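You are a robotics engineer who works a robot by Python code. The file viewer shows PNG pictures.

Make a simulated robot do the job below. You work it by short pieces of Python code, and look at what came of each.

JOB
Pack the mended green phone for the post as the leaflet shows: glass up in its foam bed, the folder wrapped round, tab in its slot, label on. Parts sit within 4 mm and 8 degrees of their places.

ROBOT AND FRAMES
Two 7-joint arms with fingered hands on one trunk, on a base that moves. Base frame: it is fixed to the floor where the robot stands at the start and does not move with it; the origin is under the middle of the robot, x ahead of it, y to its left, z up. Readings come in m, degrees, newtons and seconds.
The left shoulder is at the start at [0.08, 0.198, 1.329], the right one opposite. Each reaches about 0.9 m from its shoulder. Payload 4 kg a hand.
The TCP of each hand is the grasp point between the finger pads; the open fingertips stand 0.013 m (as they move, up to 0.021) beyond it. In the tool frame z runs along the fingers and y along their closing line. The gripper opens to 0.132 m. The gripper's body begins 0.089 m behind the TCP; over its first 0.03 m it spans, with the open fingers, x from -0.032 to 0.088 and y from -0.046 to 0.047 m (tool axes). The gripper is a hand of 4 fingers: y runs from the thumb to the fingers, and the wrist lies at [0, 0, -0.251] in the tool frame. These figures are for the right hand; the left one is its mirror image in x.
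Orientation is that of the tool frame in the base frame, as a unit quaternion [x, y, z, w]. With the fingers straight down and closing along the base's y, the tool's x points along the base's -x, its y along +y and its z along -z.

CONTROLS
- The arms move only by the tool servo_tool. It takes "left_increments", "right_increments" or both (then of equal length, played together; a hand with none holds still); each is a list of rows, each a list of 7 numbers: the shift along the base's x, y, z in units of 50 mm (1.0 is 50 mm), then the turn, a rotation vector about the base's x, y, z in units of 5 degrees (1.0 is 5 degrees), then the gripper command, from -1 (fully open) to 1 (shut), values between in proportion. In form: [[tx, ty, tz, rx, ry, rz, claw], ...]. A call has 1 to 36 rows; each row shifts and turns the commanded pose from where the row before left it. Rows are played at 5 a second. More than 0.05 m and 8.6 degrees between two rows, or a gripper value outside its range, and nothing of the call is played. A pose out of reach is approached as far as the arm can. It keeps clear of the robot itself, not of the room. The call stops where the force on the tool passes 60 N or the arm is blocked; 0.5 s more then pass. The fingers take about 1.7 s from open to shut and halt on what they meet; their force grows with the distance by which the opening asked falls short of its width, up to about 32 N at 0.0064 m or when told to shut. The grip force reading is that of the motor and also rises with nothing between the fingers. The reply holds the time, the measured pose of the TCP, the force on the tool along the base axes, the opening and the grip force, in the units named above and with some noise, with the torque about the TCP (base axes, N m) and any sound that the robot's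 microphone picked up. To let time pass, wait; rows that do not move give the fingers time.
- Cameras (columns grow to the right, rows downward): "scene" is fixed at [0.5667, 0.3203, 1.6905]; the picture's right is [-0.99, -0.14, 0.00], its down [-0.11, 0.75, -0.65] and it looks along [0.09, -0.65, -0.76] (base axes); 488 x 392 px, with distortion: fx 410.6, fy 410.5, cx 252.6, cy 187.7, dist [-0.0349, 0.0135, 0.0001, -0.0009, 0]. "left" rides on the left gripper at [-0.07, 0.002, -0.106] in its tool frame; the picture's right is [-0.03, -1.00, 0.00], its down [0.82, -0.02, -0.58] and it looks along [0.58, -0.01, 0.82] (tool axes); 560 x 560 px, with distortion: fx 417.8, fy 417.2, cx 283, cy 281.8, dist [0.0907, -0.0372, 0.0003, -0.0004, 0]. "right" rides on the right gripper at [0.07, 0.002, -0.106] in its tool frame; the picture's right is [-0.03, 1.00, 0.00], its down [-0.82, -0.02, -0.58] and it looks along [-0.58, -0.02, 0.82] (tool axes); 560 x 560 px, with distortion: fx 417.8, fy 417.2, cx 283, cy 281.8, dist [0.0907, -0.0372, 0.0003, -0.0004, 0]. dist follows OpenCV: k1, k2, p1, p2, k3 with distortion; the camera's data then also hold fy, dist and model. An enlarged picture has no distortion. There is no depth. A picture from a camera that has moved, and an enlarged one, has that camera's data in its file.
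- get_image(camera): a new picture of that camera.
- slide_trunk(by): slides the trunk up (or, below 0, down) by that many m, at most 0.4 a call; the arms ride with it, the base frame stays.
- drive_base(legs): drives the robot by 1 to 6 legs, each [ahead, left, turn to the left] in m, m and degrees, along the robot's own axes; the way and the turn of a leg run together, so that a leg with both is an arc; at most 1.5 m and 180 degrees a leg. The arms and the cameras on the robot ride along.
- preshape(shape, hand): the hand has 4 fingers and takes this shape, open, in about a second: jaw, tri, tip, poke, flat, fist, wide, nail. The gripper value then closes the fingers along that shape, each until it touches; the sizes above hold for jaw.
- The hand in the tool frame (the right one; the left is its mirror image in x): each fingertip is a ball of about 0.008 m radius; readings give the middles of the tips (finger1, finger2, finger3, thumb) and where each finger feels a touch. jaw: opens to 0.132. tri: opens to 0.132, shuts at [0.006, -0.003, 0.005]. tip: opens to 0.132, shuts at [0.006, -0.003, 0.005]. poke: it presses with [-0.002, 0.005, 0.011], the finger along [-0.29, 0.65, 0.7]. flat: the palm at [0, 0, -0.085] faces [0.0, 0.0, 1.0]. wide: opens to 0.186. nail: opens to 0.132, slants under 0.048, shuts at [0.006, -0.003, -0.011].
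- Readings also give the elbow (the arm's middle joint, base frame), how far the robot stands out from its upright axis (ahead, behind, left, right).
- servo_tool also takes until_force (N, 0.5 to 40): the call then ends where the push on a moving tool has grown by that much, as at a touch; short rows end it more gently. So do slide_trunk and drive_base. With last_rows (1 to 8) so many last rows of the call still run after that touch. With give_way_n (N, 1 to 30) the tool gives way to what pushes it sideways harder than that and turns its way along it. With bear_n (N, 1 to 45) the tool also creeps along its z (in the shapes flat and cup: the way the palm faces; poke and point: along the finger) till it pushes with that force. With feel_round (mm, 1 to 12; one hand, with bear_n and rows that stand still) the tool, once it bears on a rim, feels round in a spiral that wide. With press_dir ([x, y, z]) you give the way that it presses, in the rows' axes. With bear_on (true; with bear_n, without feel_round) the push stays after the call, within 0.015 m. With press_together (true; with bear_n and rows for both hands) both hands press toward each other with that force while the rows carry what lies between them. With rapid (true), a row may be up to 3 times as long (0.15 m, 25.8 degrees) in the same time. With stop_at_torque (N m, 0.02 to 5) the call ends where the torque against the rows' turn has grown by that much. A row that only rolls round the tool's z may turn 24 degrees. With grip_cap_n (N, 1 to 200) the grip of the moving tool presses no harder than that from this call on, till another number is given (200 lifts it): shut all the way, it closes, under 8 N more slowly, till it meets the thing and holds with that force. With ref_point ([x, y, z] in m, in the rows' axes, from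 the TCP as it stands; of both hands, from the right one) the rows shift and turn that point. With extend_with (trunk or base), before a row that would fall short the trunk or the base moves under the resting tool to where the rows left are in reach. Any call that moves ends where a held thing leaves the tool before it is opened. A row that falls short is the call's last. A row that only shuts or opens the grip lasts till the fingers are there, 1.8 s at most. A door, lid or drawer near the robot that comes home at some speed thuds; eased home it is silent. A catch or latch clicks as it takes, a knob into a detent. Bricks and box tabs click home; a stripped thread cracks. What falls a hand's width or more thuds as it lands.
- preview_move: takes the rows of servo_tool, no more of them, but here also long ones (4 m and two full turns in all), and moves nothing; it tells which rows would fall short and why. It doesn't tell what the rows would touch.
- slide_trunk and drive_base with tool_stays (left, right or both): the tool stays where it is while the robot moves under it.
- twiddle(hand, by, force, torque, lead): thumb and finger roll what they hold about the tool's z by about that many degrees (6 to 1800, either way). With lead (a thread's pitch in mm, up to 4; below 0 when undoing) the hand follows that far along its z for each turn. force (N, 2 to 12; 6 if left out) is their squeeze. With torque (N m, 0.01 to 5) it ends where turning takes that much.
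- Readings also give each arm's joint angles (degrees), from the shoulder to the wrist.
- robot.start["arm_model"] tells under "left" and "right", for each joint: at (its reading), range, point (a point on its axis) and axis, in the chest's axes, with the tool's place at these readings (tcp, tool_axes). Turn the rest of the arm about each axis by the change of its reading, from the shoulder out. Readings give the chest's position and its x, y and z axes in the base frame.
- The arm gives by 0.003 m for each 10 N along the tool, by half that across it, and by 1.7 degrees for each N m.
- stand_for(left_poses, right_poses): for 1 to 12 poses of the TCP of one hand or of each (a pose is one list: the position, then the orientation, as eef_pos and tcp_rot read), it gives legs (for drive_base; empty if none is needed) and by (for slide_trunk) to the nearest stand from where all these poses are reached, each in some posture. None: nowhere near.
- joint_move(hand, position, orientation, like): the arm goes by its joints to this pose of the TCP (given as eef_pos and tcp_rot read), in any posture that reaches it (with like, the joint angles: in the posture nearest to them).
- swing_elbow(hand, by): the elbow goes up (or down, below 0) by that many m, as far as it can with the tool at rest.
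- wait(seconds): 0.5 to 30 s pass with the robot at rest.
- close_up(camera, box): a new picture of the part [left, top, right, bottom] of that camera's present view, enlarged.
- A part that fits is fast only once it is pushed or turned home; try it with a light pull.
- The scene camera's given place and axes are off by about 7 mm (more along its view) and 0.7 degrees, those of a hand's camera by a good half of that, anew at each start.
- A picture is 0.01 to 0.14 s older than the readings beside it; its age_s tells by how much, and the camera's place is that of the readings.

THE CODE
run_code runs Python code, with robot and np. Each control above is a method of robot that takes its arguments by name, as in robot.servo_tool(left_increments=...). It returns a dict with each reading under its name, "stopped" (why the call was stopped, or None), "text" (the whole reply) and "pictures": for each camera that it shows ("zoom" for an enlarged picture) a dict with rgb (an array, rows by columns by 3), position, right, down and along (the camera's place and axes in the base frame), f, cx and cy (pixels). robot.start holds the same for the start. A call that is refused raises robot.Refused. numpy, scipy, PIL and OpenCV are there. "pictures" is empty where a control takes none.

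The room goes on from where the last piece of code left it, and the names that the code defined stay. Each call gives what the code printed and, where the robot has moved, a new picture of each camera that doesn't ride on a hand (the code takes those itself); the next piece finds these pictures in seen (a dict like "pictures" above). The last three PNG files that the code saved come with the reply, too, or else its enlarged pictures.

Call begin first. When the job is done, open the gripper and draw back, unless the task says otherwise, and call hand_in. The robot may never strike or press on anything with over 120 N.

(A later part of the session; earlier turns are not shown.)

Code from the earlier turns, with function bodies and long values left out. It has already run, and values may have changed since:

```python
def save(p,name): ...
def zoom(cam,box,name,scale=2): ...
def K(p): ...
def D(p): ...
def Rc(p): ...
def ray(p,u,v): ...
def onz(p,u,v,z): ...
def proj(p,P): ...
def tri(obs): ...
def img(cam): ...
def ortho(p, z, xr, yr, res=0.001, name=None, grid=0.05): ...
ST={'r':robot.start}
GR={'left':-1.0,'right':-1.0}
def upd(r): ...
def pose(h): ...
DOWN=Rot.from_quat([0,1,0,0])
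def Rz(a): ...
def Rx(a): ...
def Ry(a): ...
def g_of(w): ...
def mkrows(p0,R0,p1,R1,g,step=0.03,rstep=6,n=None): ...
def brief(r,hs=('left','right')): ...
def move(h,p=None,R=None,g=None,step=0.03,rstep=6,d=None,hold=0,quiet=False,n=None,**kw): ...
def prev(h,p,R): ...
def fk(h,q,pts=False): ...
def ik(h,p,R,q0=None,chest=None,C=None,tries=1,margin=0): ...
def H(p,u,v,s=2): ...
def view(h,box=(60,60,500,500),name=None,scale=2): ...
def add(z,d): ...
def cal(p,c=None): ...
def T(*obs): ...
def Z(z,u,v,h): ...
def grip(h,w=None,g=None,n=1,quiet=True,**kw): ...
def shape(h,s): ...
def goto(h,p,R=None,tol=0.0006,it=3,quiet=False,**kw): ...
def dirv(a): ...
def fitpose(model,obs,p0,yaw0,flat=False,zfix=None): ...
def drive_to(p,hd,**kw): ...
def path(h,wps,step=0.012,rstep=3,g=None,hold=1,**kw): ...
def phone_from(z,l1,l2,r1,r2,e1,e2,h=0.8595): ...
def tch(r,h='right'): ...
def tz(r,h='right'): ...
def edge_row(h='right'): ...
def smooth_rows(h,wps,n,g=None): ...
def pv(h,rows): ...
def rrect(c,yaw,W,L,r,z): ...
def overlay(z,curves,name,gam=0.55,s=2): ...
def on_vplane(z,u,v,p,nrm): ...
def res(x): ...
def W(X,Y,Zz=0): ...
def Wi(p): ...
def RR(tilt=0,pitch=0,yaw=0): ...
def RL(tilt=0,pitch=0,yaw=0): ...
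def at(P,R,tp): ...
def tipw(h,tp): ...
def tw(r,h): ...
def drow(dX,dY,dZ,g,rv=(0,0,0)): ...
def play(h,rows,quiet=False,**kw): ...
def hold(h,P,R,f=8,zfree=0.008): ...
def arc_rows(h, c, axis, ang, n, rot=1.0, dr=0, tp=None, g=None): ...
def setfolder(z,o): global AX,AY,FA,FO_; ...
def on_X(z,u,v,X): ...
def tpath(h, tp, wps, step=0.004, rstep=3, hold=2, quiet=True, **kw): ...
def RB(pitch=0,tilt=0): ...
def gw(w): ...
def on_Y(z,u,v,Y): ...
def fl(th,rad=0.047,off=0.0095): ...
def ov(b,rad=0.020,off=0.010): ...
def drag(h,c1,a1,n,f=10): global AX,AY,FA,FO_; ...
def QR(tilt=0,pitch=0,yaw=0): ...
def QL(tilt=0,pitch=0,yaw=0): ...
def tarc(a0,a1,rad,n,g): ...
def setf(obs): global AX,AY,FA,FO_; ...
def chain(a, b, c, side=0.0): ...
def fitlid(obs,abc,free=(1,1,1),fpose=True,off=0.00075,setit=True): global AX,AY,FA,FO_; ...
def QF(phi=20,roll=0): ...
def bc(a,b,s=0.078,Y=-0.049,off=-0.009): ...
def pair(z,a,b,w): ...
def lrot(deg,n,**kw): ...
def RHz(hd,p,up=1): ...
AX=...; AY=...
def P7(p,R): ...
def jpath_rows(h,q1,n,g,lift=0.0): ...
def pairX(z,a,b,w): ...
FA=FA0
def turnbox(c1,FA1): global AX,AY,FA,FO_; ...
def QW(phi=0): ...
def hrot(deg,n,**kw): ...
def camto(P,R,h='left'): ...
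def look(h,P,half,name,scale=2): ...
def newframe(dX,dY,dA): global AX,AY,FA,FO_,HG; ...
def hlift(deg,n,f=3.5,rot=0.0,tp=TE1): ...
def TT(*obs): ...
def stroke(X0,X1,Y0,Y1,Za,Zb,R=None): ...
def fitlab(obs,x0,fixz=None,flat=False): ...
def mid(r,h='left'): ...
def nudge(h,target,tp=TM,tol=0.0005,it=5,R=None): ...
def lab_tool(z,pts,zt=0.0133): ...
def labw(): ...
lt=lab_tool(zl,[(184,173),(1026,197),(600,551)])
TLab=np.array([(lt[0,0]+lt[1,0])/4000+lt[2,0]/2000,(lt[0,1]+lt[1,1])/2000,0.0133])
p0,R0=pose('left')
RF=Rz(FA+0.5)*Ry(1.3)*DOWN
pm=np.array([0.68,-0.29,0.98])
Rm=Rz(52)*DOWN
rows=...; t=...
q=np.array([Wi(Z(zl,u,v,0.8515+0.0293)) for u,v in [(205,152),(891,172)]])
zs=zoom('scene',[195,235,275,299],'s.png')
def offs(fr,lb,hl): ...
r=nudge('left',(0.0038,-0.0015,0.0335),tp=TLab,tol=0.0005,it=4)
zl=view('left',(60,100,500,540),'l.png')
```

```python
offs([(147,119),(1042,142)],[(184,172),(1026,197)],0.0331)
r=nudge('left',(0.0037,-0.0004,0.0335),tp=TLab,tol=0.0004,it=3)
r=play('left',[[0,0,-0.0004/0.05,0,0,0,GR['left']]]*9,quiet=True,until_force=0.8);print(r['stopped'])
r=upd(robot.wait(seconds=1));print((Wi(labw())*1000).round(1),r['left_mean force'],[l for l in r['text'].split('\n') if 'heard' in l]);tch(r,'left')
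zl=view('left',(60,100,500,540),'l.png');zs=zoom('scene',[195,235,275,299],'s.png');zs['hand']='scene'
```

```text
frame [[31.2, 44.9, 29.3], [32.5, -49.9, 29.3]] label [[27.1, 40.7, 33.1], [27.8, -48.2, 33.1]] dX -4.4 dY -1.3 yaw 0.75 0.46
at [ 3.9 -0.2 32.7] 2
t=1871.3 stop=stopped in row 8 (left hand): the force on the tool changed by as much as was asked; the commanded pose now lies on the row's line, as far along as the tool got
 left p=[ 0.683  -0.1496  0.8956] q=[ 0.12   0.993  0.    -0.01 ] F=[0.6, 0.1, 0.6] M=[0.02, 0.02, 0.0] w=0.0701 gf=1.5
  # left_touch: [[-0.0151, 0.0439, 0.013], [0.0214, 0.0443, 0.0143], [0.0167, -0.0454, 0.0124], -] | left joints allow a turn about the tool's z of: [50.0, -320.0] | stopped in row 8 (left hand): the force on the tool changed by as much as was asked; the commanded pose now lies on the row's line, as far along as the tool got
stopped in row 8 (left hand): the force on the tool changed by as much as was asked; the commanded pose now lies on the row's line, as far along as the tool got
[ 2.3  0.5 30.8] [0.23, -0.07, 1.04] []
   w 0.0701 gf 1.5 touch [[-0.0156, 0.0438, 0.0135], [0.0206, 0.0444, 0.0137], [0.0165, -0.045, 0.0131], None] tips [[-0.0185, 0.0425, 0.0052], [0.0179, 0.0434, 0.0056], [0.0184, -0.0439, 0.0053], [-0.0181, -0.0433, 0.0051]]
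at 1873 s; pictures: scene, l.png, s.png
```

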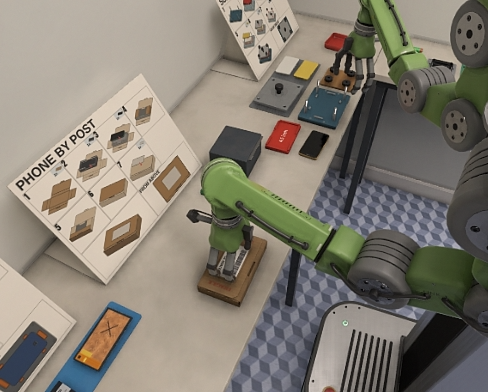

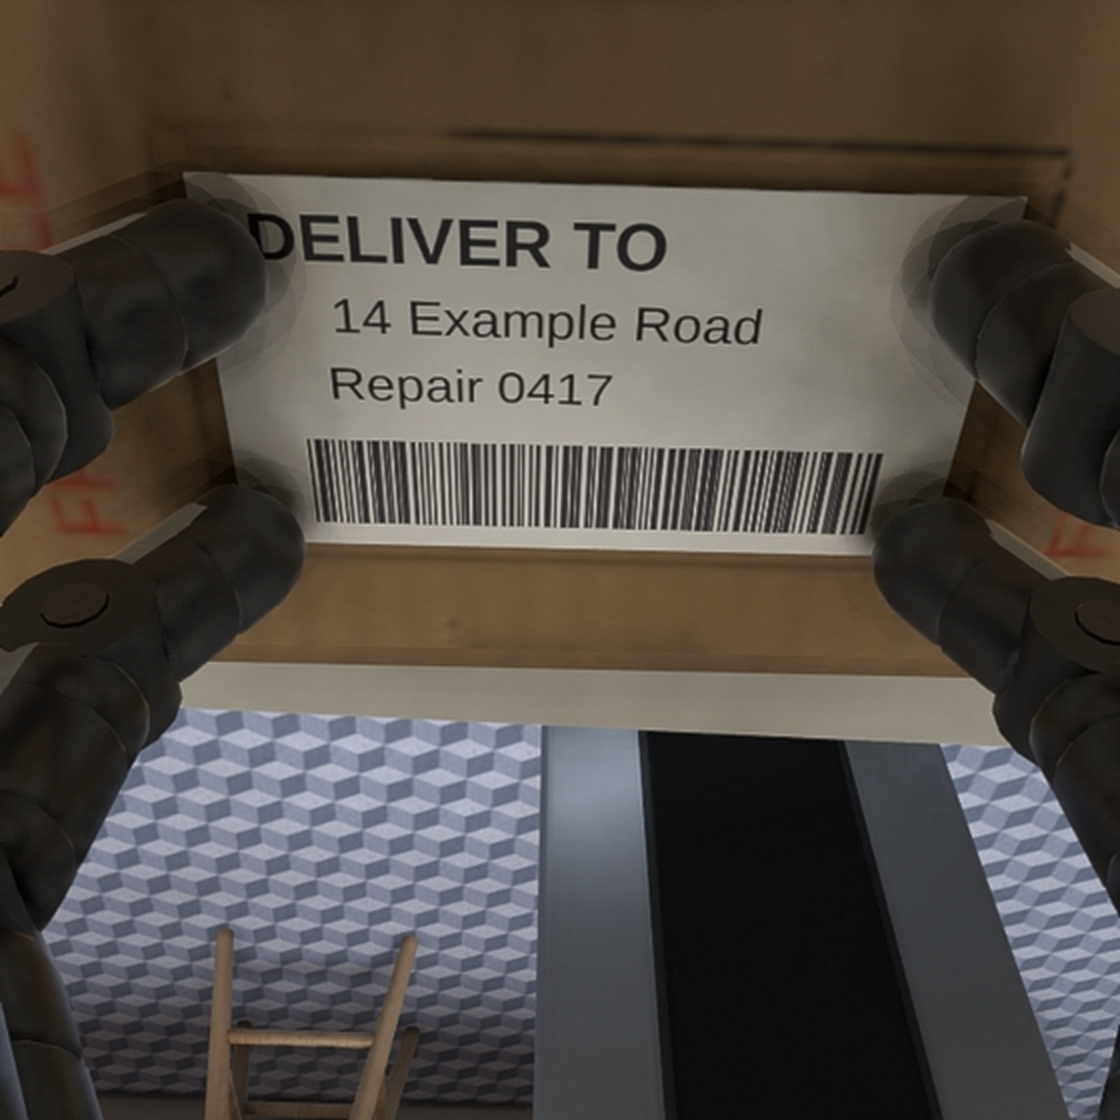

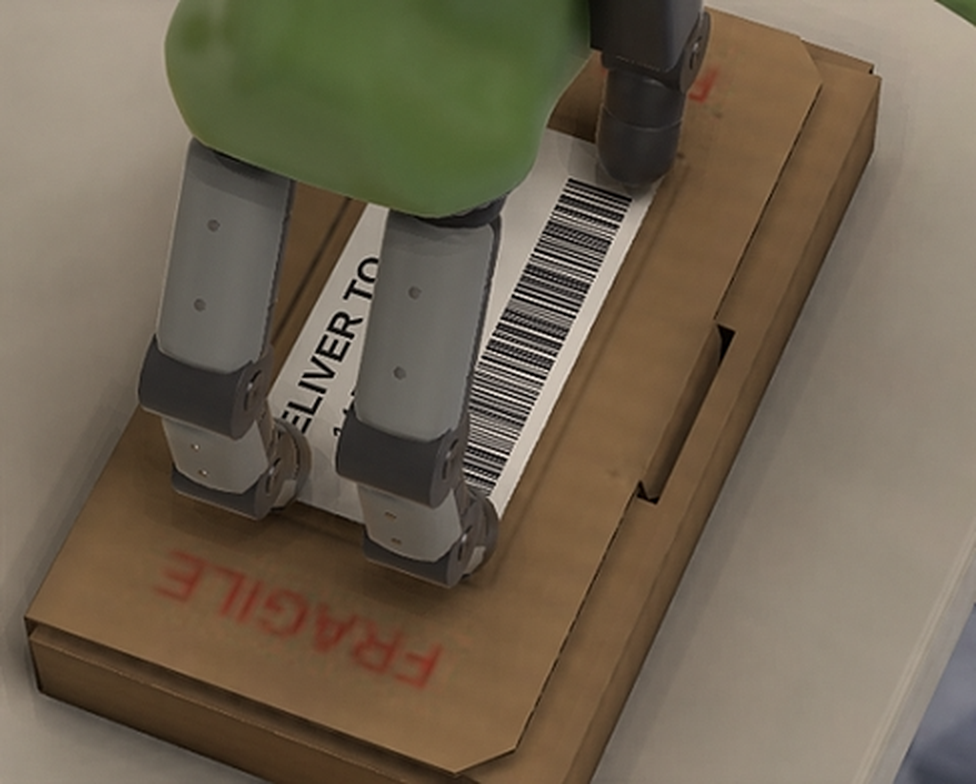

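```python
r=play('left',[list((0.0004*AX-0.00015*AY+[0,0,0.0004])/0.05)+[0,0,0,GR['left']]]*3+[[0]*6+[GR['left']]],quiet=True)
r=upd(robot.wait(seconds=0.5));print((Wi(labw())*1000).round(1),r['left_mean force'])
r=nudge('left',(0.0037,0.0,0.0318),tp=TLab,tol=0.0003,it=4);print(r['left_mean force']);tch(r,'left')
zl=view('left',(60,100,500,540),'l.png')
```

```text
[ 4.3 -1.  33.3] [-0.15, -0.01, -0.29]
at [ 3.7  0.4 31.9] 1
[0.0, -0.4, 0.2]
   w 0.0701 gf 1.4 touch [[-0.0148, 0.0437, 0.0124], [0.0201, 0.0439, 0.0129], [0.0155, -0.0453, 0.0132], None] tips [[-0.0185, 0.0425, 0.0052], [0.0179, 0.0434, 0.0056], [0.0184, -0.0439, 0.0053], [-0.0181, -0.0433, 0.0051]]
at 1877 s; pictures: scene, l.png
```

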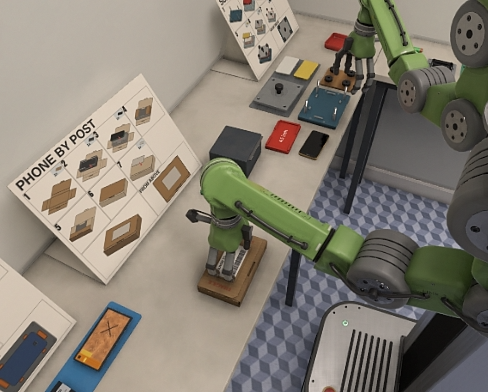

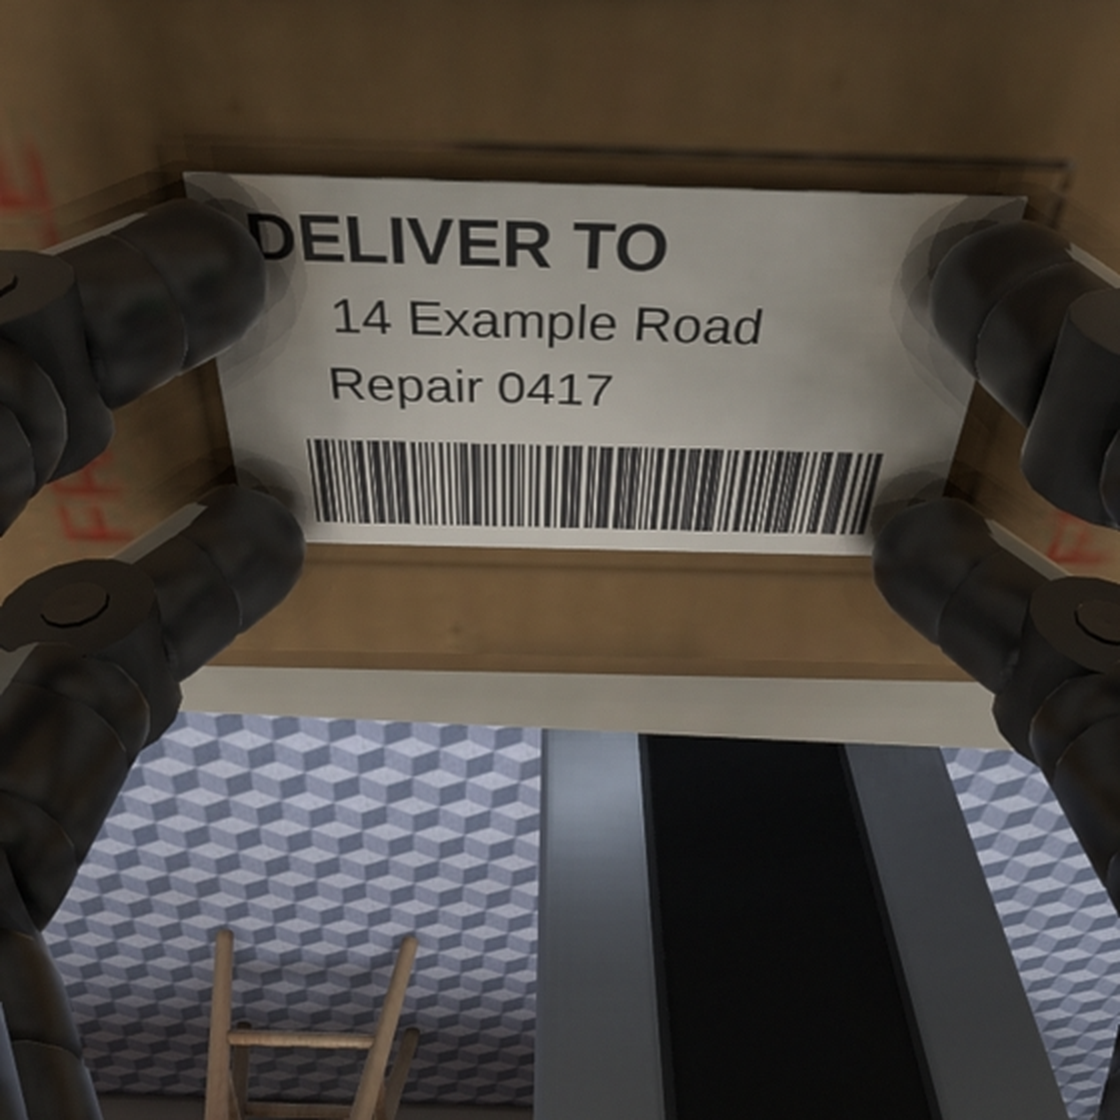

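```python
r=nudge('left',(0.0036,-0.0005,0.0311),tp=TLab,tol=0.0003,it=4);print(r['left_mean force']);tch(r,'left')
zl=view('left',(60,100,500,540),'l.png')
```

```text
at [ 2.9 -0.6 29.7] 3
[0.17, 0.24, 0.0]
   w 0.0701 gf 1.2 touch [[-0.0149, 0.0446, 0.0132], [0.0195, 0.0441, 0.0134], [0.0149, -0.0448, 0.0129], None] tips [[-0.0185, 0.0425, 0.0052], [0.0179, 0.0434, 0.0056], [0.0184, -0.0439, 0.0053], [-0.0181, -0.0433, 0.0051]]
at 1882 s; pictures: scene, l.png
```

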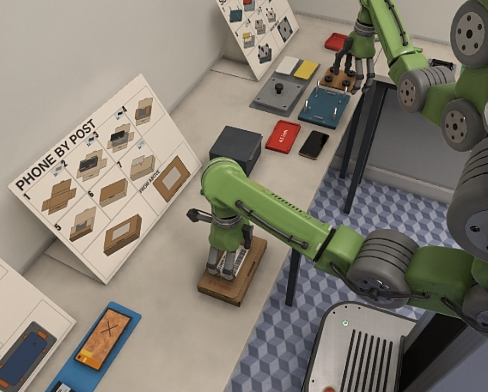

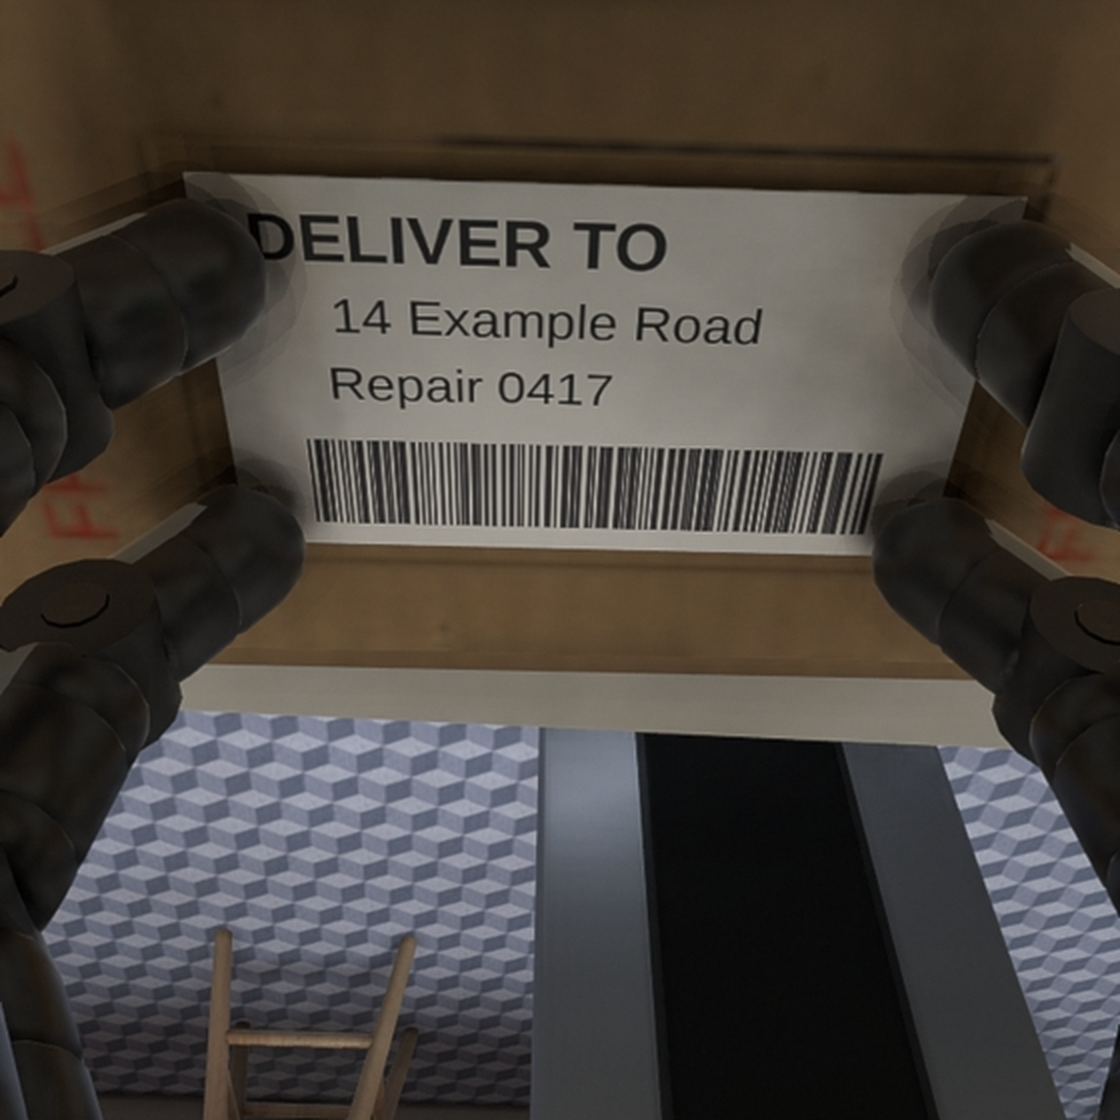

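```python
r=play('left',[list((0.0004*AY+[0,0,-0.00025])/0.05)+[0,0,0,GR['left']]]*2+[[0]*6+[GR['left']]]*3,quiet=True);print((Wi(labw())*1000).round(1),r['left_mean force'])
zl0=view('left',(60,100,500,540),'l0.png')
if abs(ST['r']['left_mean force'][2])<2:
    r=play('left',[[0]*6+[g_of(w)] for w in (0.074,0.074,0.078,0.082,0.086,0.090,0.095,0.10,0.104,0.104)],quiet=True);tch(r,'left');print(r['left_mean force'],r['stopped'],[l for l in r['text'].split('\n') if 'heard' in l])
    zl=view('left',(60,100,500,540),'l.png');zs=zoom('scene',[195,235,275,299],'s.png');zs['hand']='scene'
```

```text
[ 3.4 -1.  31.1] [0.4, -0.31, 0.66]
   w 0.1026 gf 0.0 touch None tips [[-0.0181, 0.0602, 0.0058], [0.0184, 0.0604, 0.0052], [0.0181, -0.0598, 0.0055], [-0.0174, -0.06, 0.0048]]
[0.06, -0.21, 0.23] None []
at 1888 s; pictures: scene, l0.png, l.png, s.png
```

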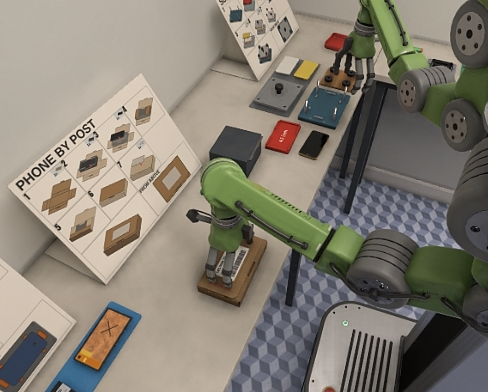

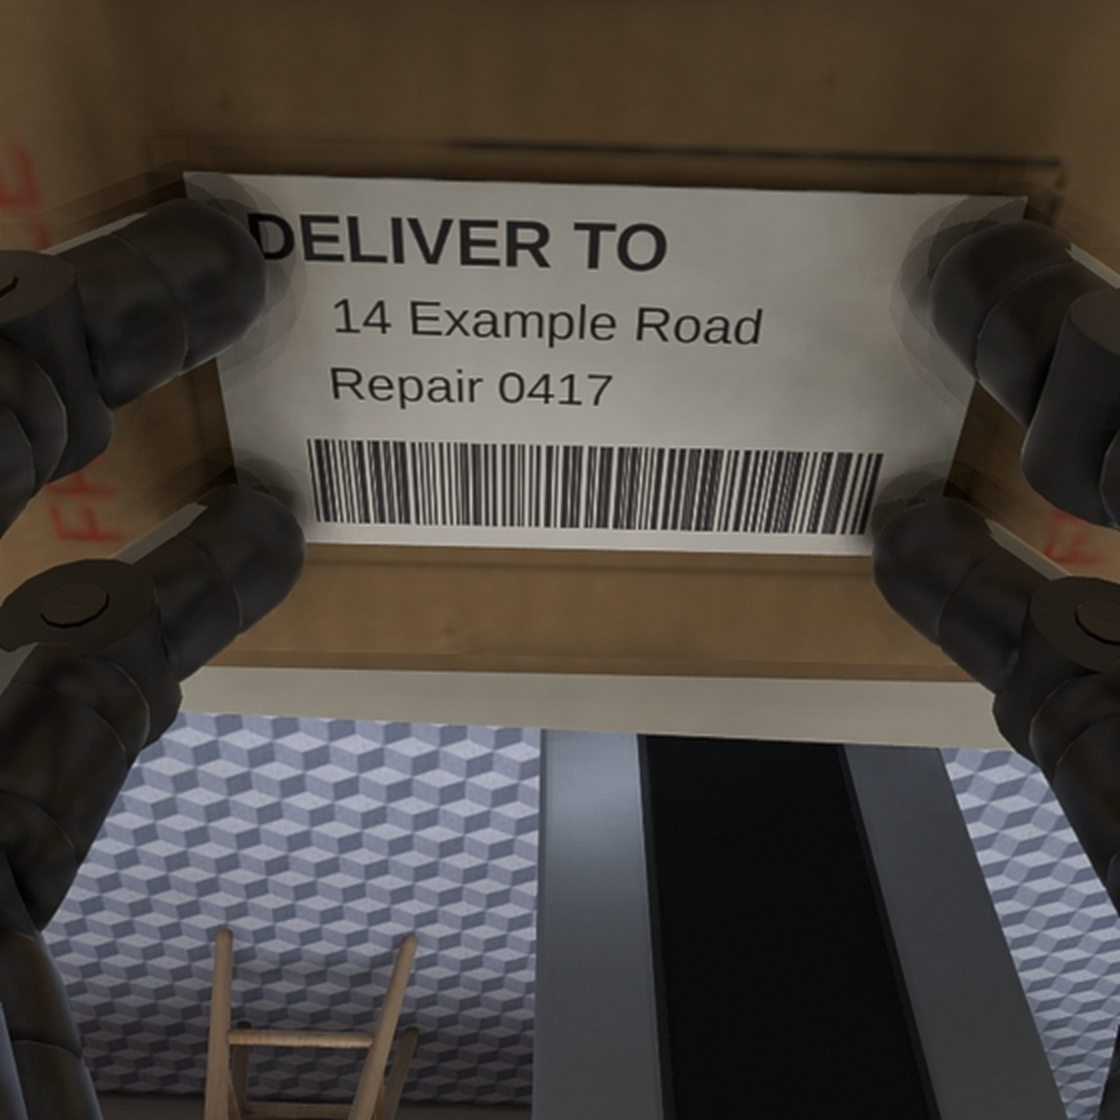

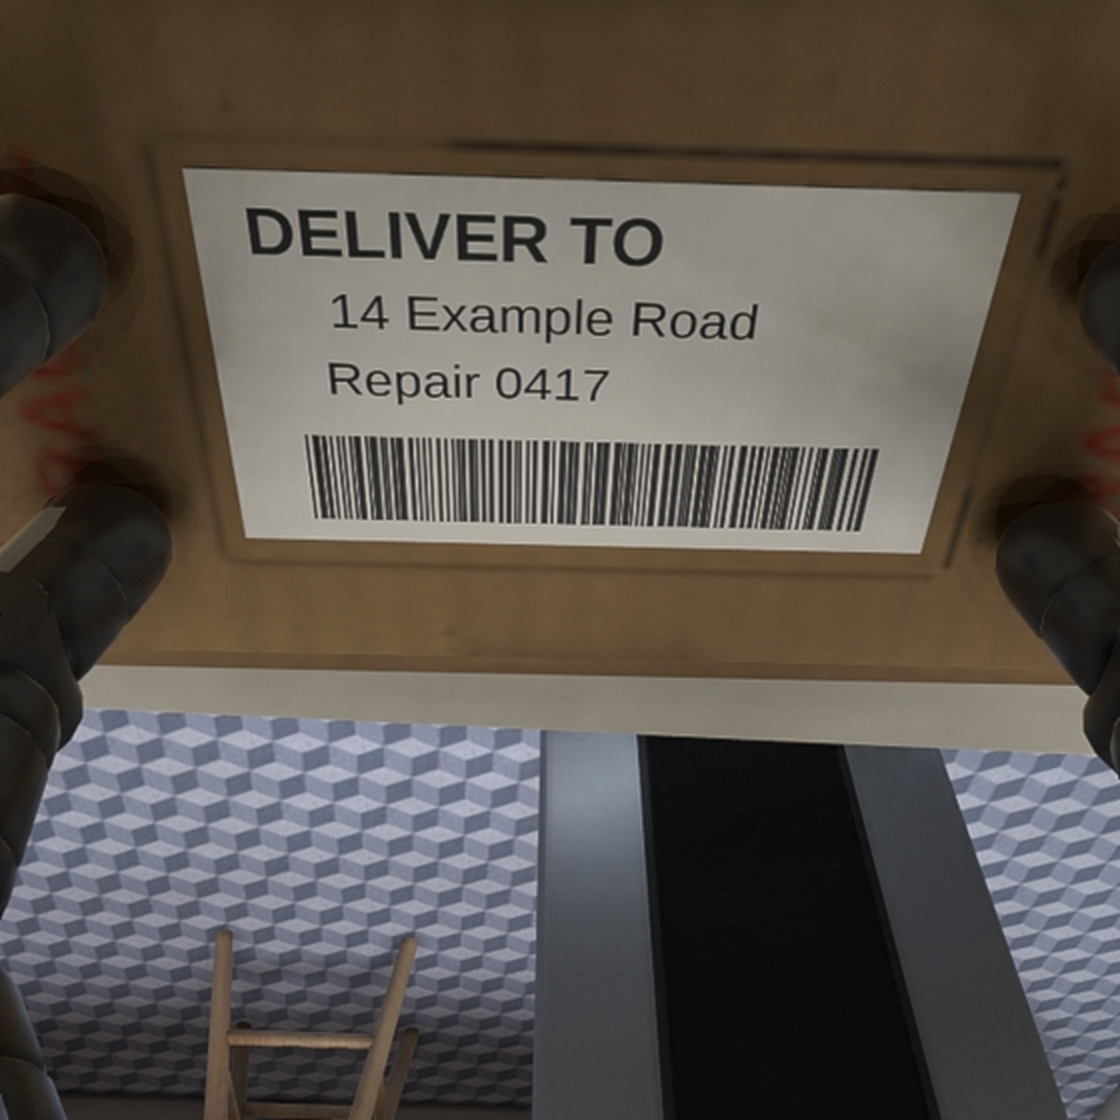

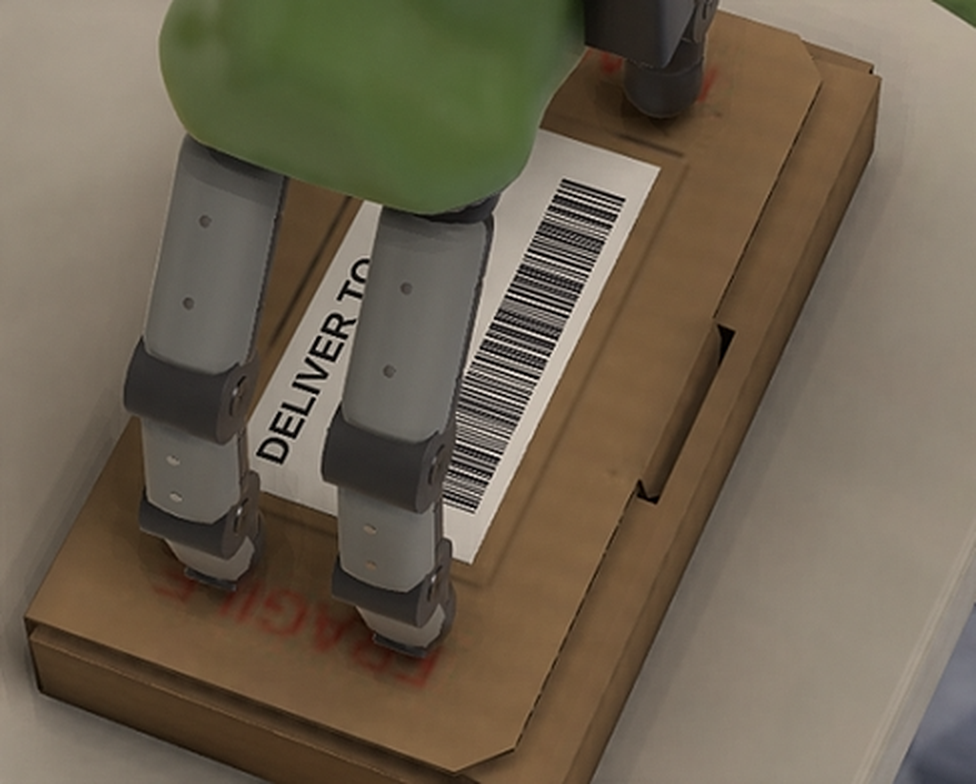

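```python
p,R=pose('left'); print(p,R)
r=move('left',d=np.array([0,0,0.012]),step=0.003,hold=1)
r=move('left',d=np.array([0,0,0.06]),step=0.015,hold=1)
print(pose('left'))
im=robot.get_image(camera='left')
from PIL import Image
Image.fromarray(im['pictures']['left']['rgb']).resize((1120,1120),Image.LANCZOS).save('l1.png')
```

```text
[ 0.6836 -0.1512  0.8957] Rotation.from_matrix(array([[-0.971 ,  0.2382, -0.0198],
                            [ 0.2382,  0.9712,  0.0024],
                            [ 0.0198, -0.0024, -0.9998]]))
t=1889.1 stop=None
 left p=[ 0.6849 -0.1507  0.907 ] q=[ 0.12   0.993 -0.001 -0.009] F=[-0.4, 0.1, 0.7] M=[-0.01, -0.03, 0.0] w=0.1026 gf=0.0
  # left joints allow a turn about the tool's z of: [50.0, -320.0]
t=1890.8 stop=None
 left p=[ 0.6844 -0.1506  0.9685] q=[ 0.12   0.993 -0.001 -0.009] F=[1.4, -0.3, 0.2] M=[-0.01, -0.02, 0.01] w=0.1026 gf=0.0
  # left joints allow a turn about the tool's z of: [40.0, -320.0]
(array([ 0.6844, -0.1506,  0.9685]), Rotation.from_matrix(array([[-0.9711,  0.2382, -0.0181],
                            [ 0.2382,  0.9712,  0.0002],
                            [ 0.0176, -0.0041, -0.9998]])))
at 1891 s; pictures: scene, l1.png
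```

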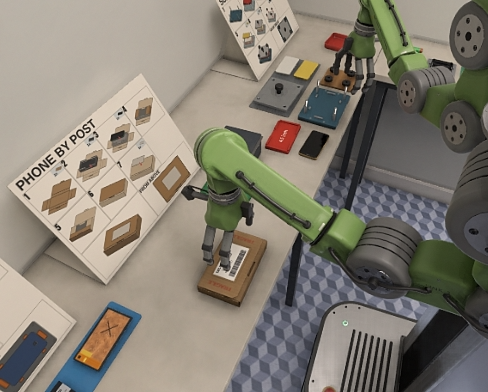

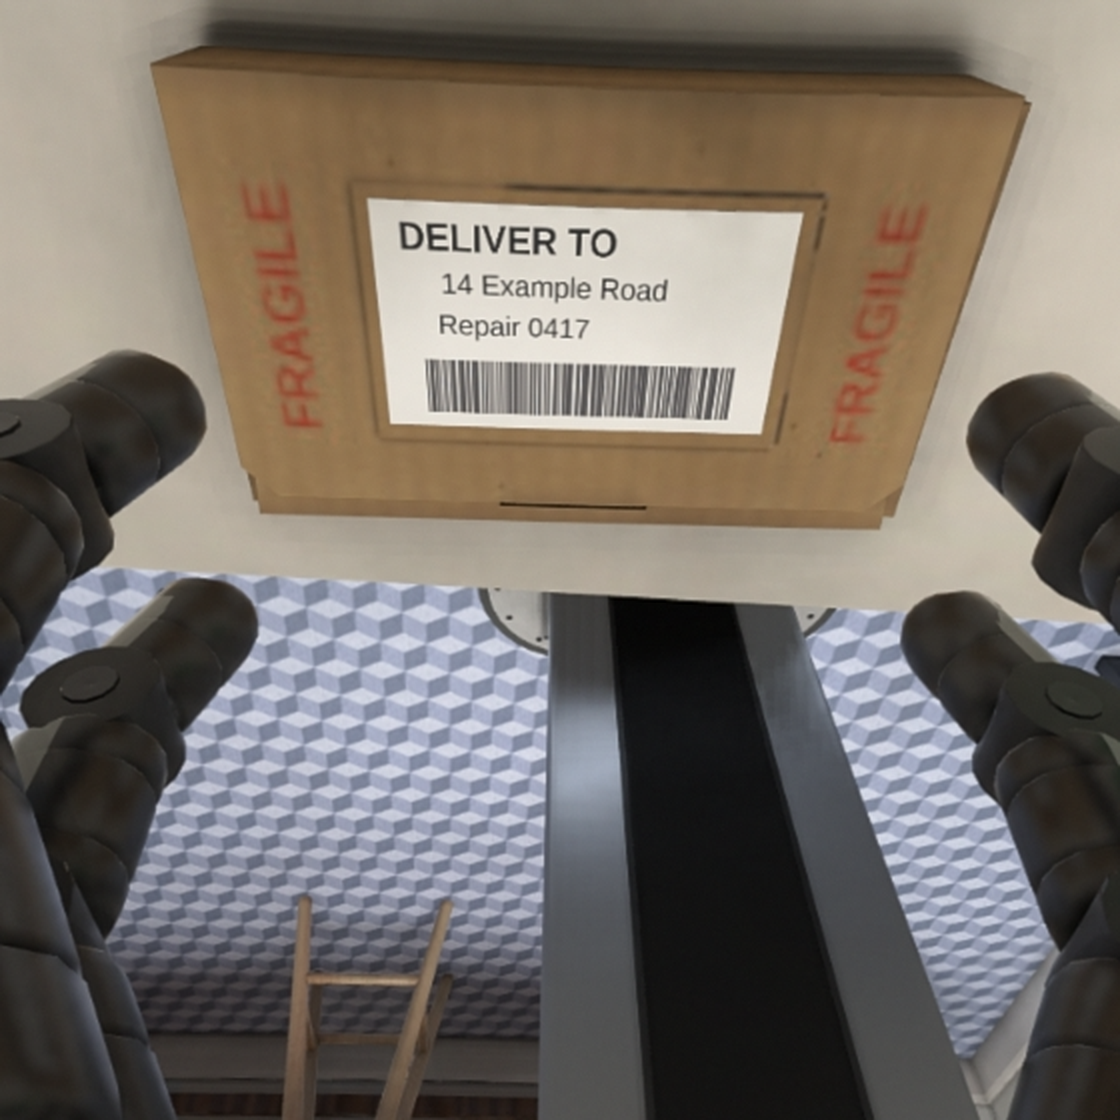

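```python
z1=zoom('scene',[100,120,200,220],'z1.png',scale=2)
z2=zoom('scene',[10,70,210,290],'z2.png',scale=2)
z3=zoom('scene',[185,220,285,320],'z3.png',scale=2)
```

```text
at 1891 s; pictures: z1.png, z2.png, z3.png
```

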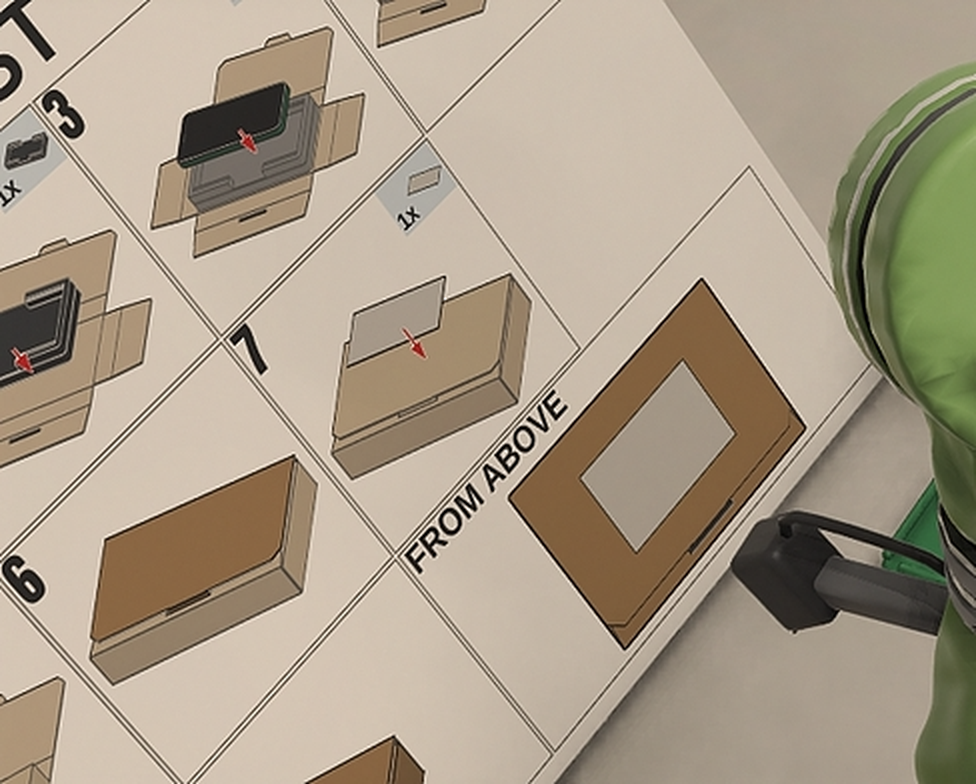

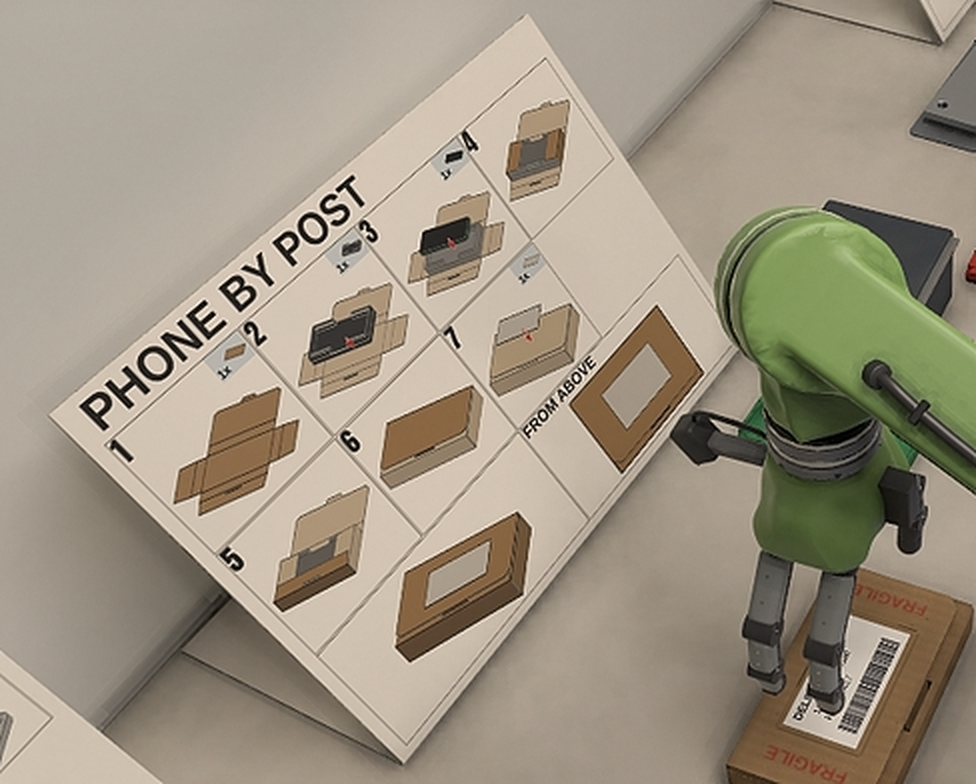

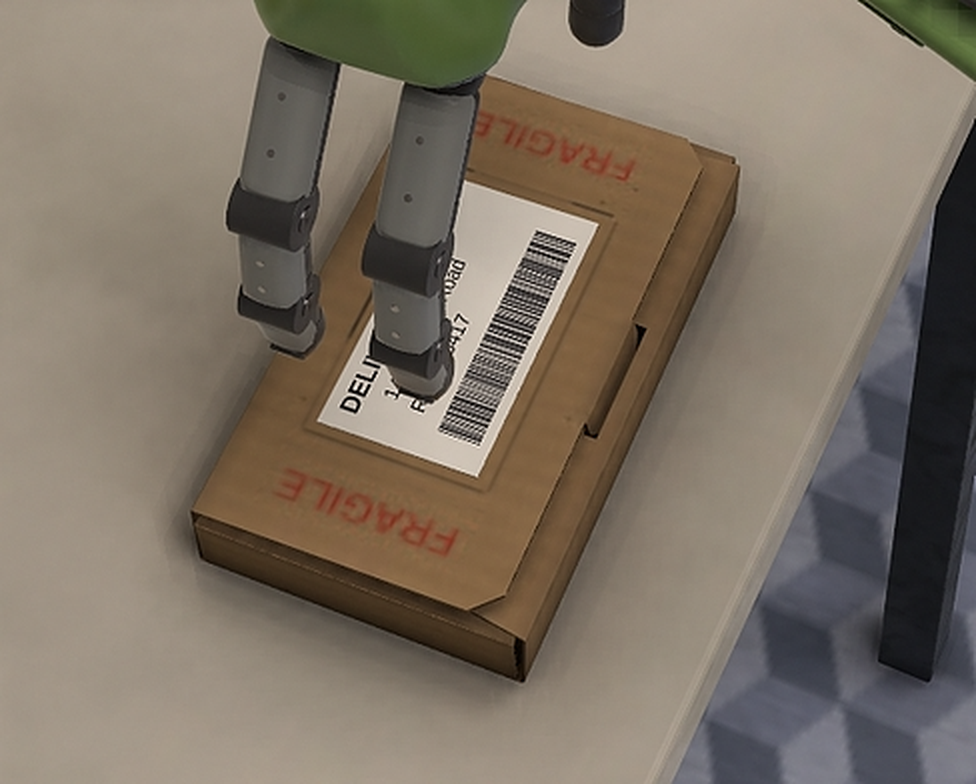

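```python
r=grip('left',w=0.036,n=3,grip_cap_n=200)
print(r['text'])
Pc=W(0.0034,-0.001,0.030)
print(Pc)
RF2=Rz(FA)*DOWN
p=at(Pc+np.array([0,0,0.014]),RF2,np.array([0,0,0.014]))
print(p)
r=goto('left',p,RF2)
im=robot.get_image(camera='left')
Image.fromarray(im['pictures']['left']['rgb']).resize((1120,1120),Image.LANCZOS).save('l1.png')
z3=zoom('scene',[185,220,285,320],'z3.png',scale=2)
```

```text
t: 1892.8
left_eef_pos: [0.6841, -0.1506, 0.9683]
left_tcp_rot: [0.12, 0.993, 0.0, -0.01]
left_force: [0.4, -0.2, 0.3]
left_mean force: [-0.12, -0.23, 0.09]
left_moment: [0.01, 0.0, -0.01]
left_grip_width: 0.0355
left_grip_force: 0.1
left_shape: jaw
left_fingertips: [[-0.0187, 0.0249, 0.0054], [0.0178, 0.0251, 0.005], [0.0185, -0.0251, 0.0048], [-0.0179, -0.0262, 0.0046]]
left_joint angles: [-11.9, -25.3, 88.3, 46.7, 123.5, 143.8, -136.4]
left_elbow: [0.4131, -0.0253, 1.152]
right_eef_pos: [0.4254, -0.7441, 0.9893]
right_tcp_rot: [-0.245, 0.969, 0.009, 0.043]
right_force: [-0.1, -1.0, -0.2]
right_mean force: [-0.01, -0.06, 0.0]
right_moment: [0.03, -0.03, -0.02]
right_grip_width: 0.0859
right_grip_force: 0.1
right_shape: jaw
right_fingertips: [[0.0181, 0.0501, 0.0053], [-0.0174, 0.0502, 0.0063], [-0.0187, -0.0512, 0.0061], [0.0179, -0.0499, 0.0054]]
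right_joint angles: [55.2, -18.0, 83.0, 49.0, 68.7, -151.5, -120.3]
right_elbow: [0.2872, -0.4827, 1.1504]
left joints allow a turn about the tool's z of: [40.0, -320.0]
trunk travel left (down, up): [-0.753, 0.087]
robot x, y, heading: [0.21, -0.1677, -12.2]
stands out: [0.559, 0.275, 0.277, 0.598]
chest position: [0.2102, -0.1669, 1.3461]
chest axes: [[0.9777, -0.2098, -0.0015], [0.2098, 0.9777, 0.001], [0.0013, -0.0013, 1.0]]
[ 0.6851 -0.1498  0.8815]
[ 0.6851 -0.1498  0.9095]
t=1895.6 stop=None
 left p=[ 0.6856 -0.1495  0.9099] q=[0.121 0.993 0.    0.001] F=[-0.9, -0.8, -0.7] M=[-0.03, -0.02, 0.01] w=0.0357 gf=0.1
  # left joints allow a turn about the tool's z of: [50.0, -320.0]
at 1896 s; pictures: scene, l1.png, z3.png
```

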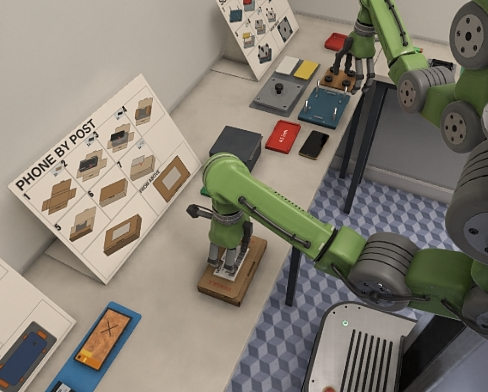

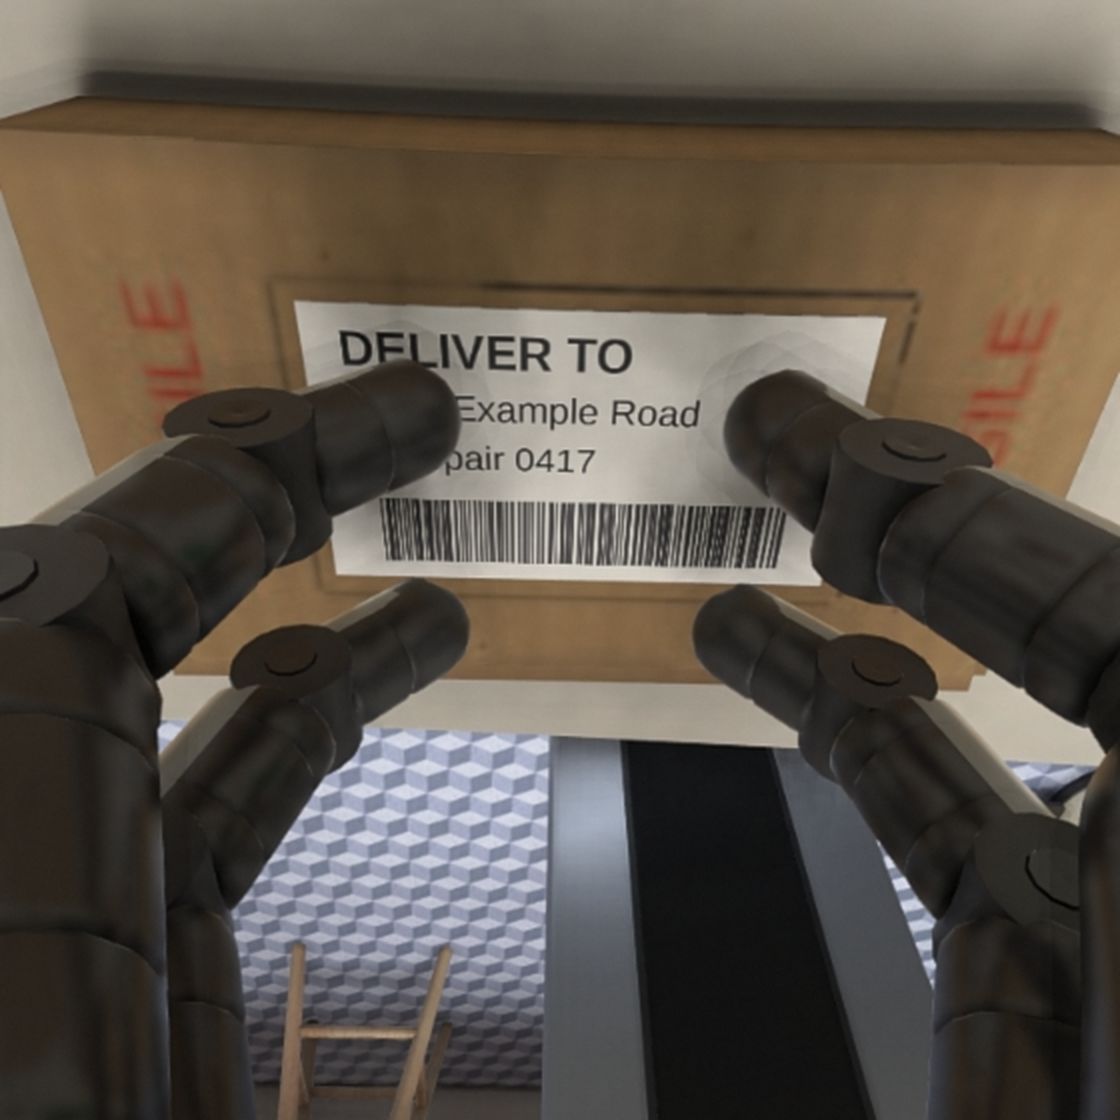

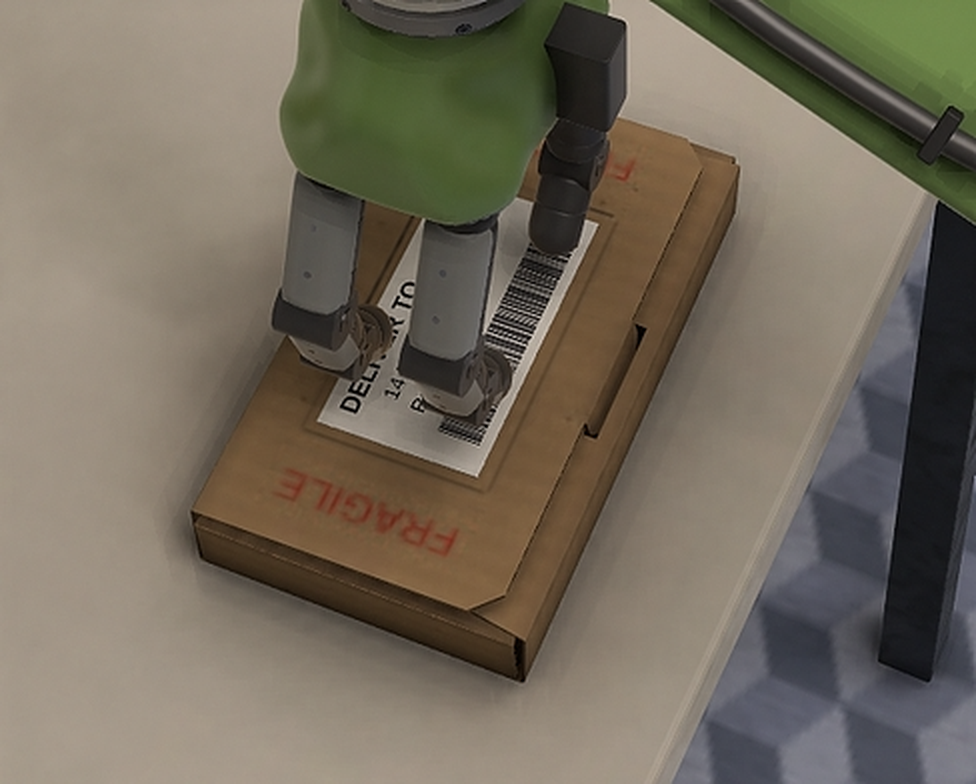

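```python
def mf(r): 
    k=[x for x in r.keys() if 'mean' in x and x.startswith('left')]
    return np.array(r[k[0]]) if k else None
g=GR['left']
def dz(mm,n=1,hold=4,**kw):
    rows=[[0,0,mm/n/50,0,0,0,g]]*n+[[0,0,0,0,0,0,g]]*hold
    r=robot.servo_tool(left_increments=rows,**kw); upd(r)
    print(r['left_eef_pos'],mf(r),r['stopped'],[l for l in r['text'].split('\n') if 'touch' in l or 'sound' in l or 'hear' in l])
    return r
r=dz(-8,n=6)
for i in range(10):
    r=dz(-1,n=2)
    if mf(r)[2]>1.0: break
im=robot.get_image(camera='left')
Image.fromarray(im['pictures']['left']['rgb']).resize((1120,1120),Image.LANCZOS).save('l1.png')
z3=zoom('scene',[185,220,285,320],'z3.png',scale=2)
```

```text
[0.6853, -0.1505, 0.9013] [ 0.1  -0.1  -0.17] None []
[0.6863, -0.1506, 0.9003] [ 0.35  0.32 -0.11] None []
[0.6844, -0.1502, 0.8994] [-0.12 -0.06  0.13] None []
[0.6844, -0.1502, 0.8994] [-0.06 -0.22  0.02] None []
[0.6837, -0.1512, 0.8973] [ 0.03 -0.43  0.06] None []
[0.6844, -0.1507, 0.8958] [ 0.34 -0.41  1.25] None ['left_touch: [-, [0.0237, 0.0261, 0.0154], [0.023, -0.0262, 0.0144], -]']
at 1904 s; pictures: scene, l1.png, z3.png
```

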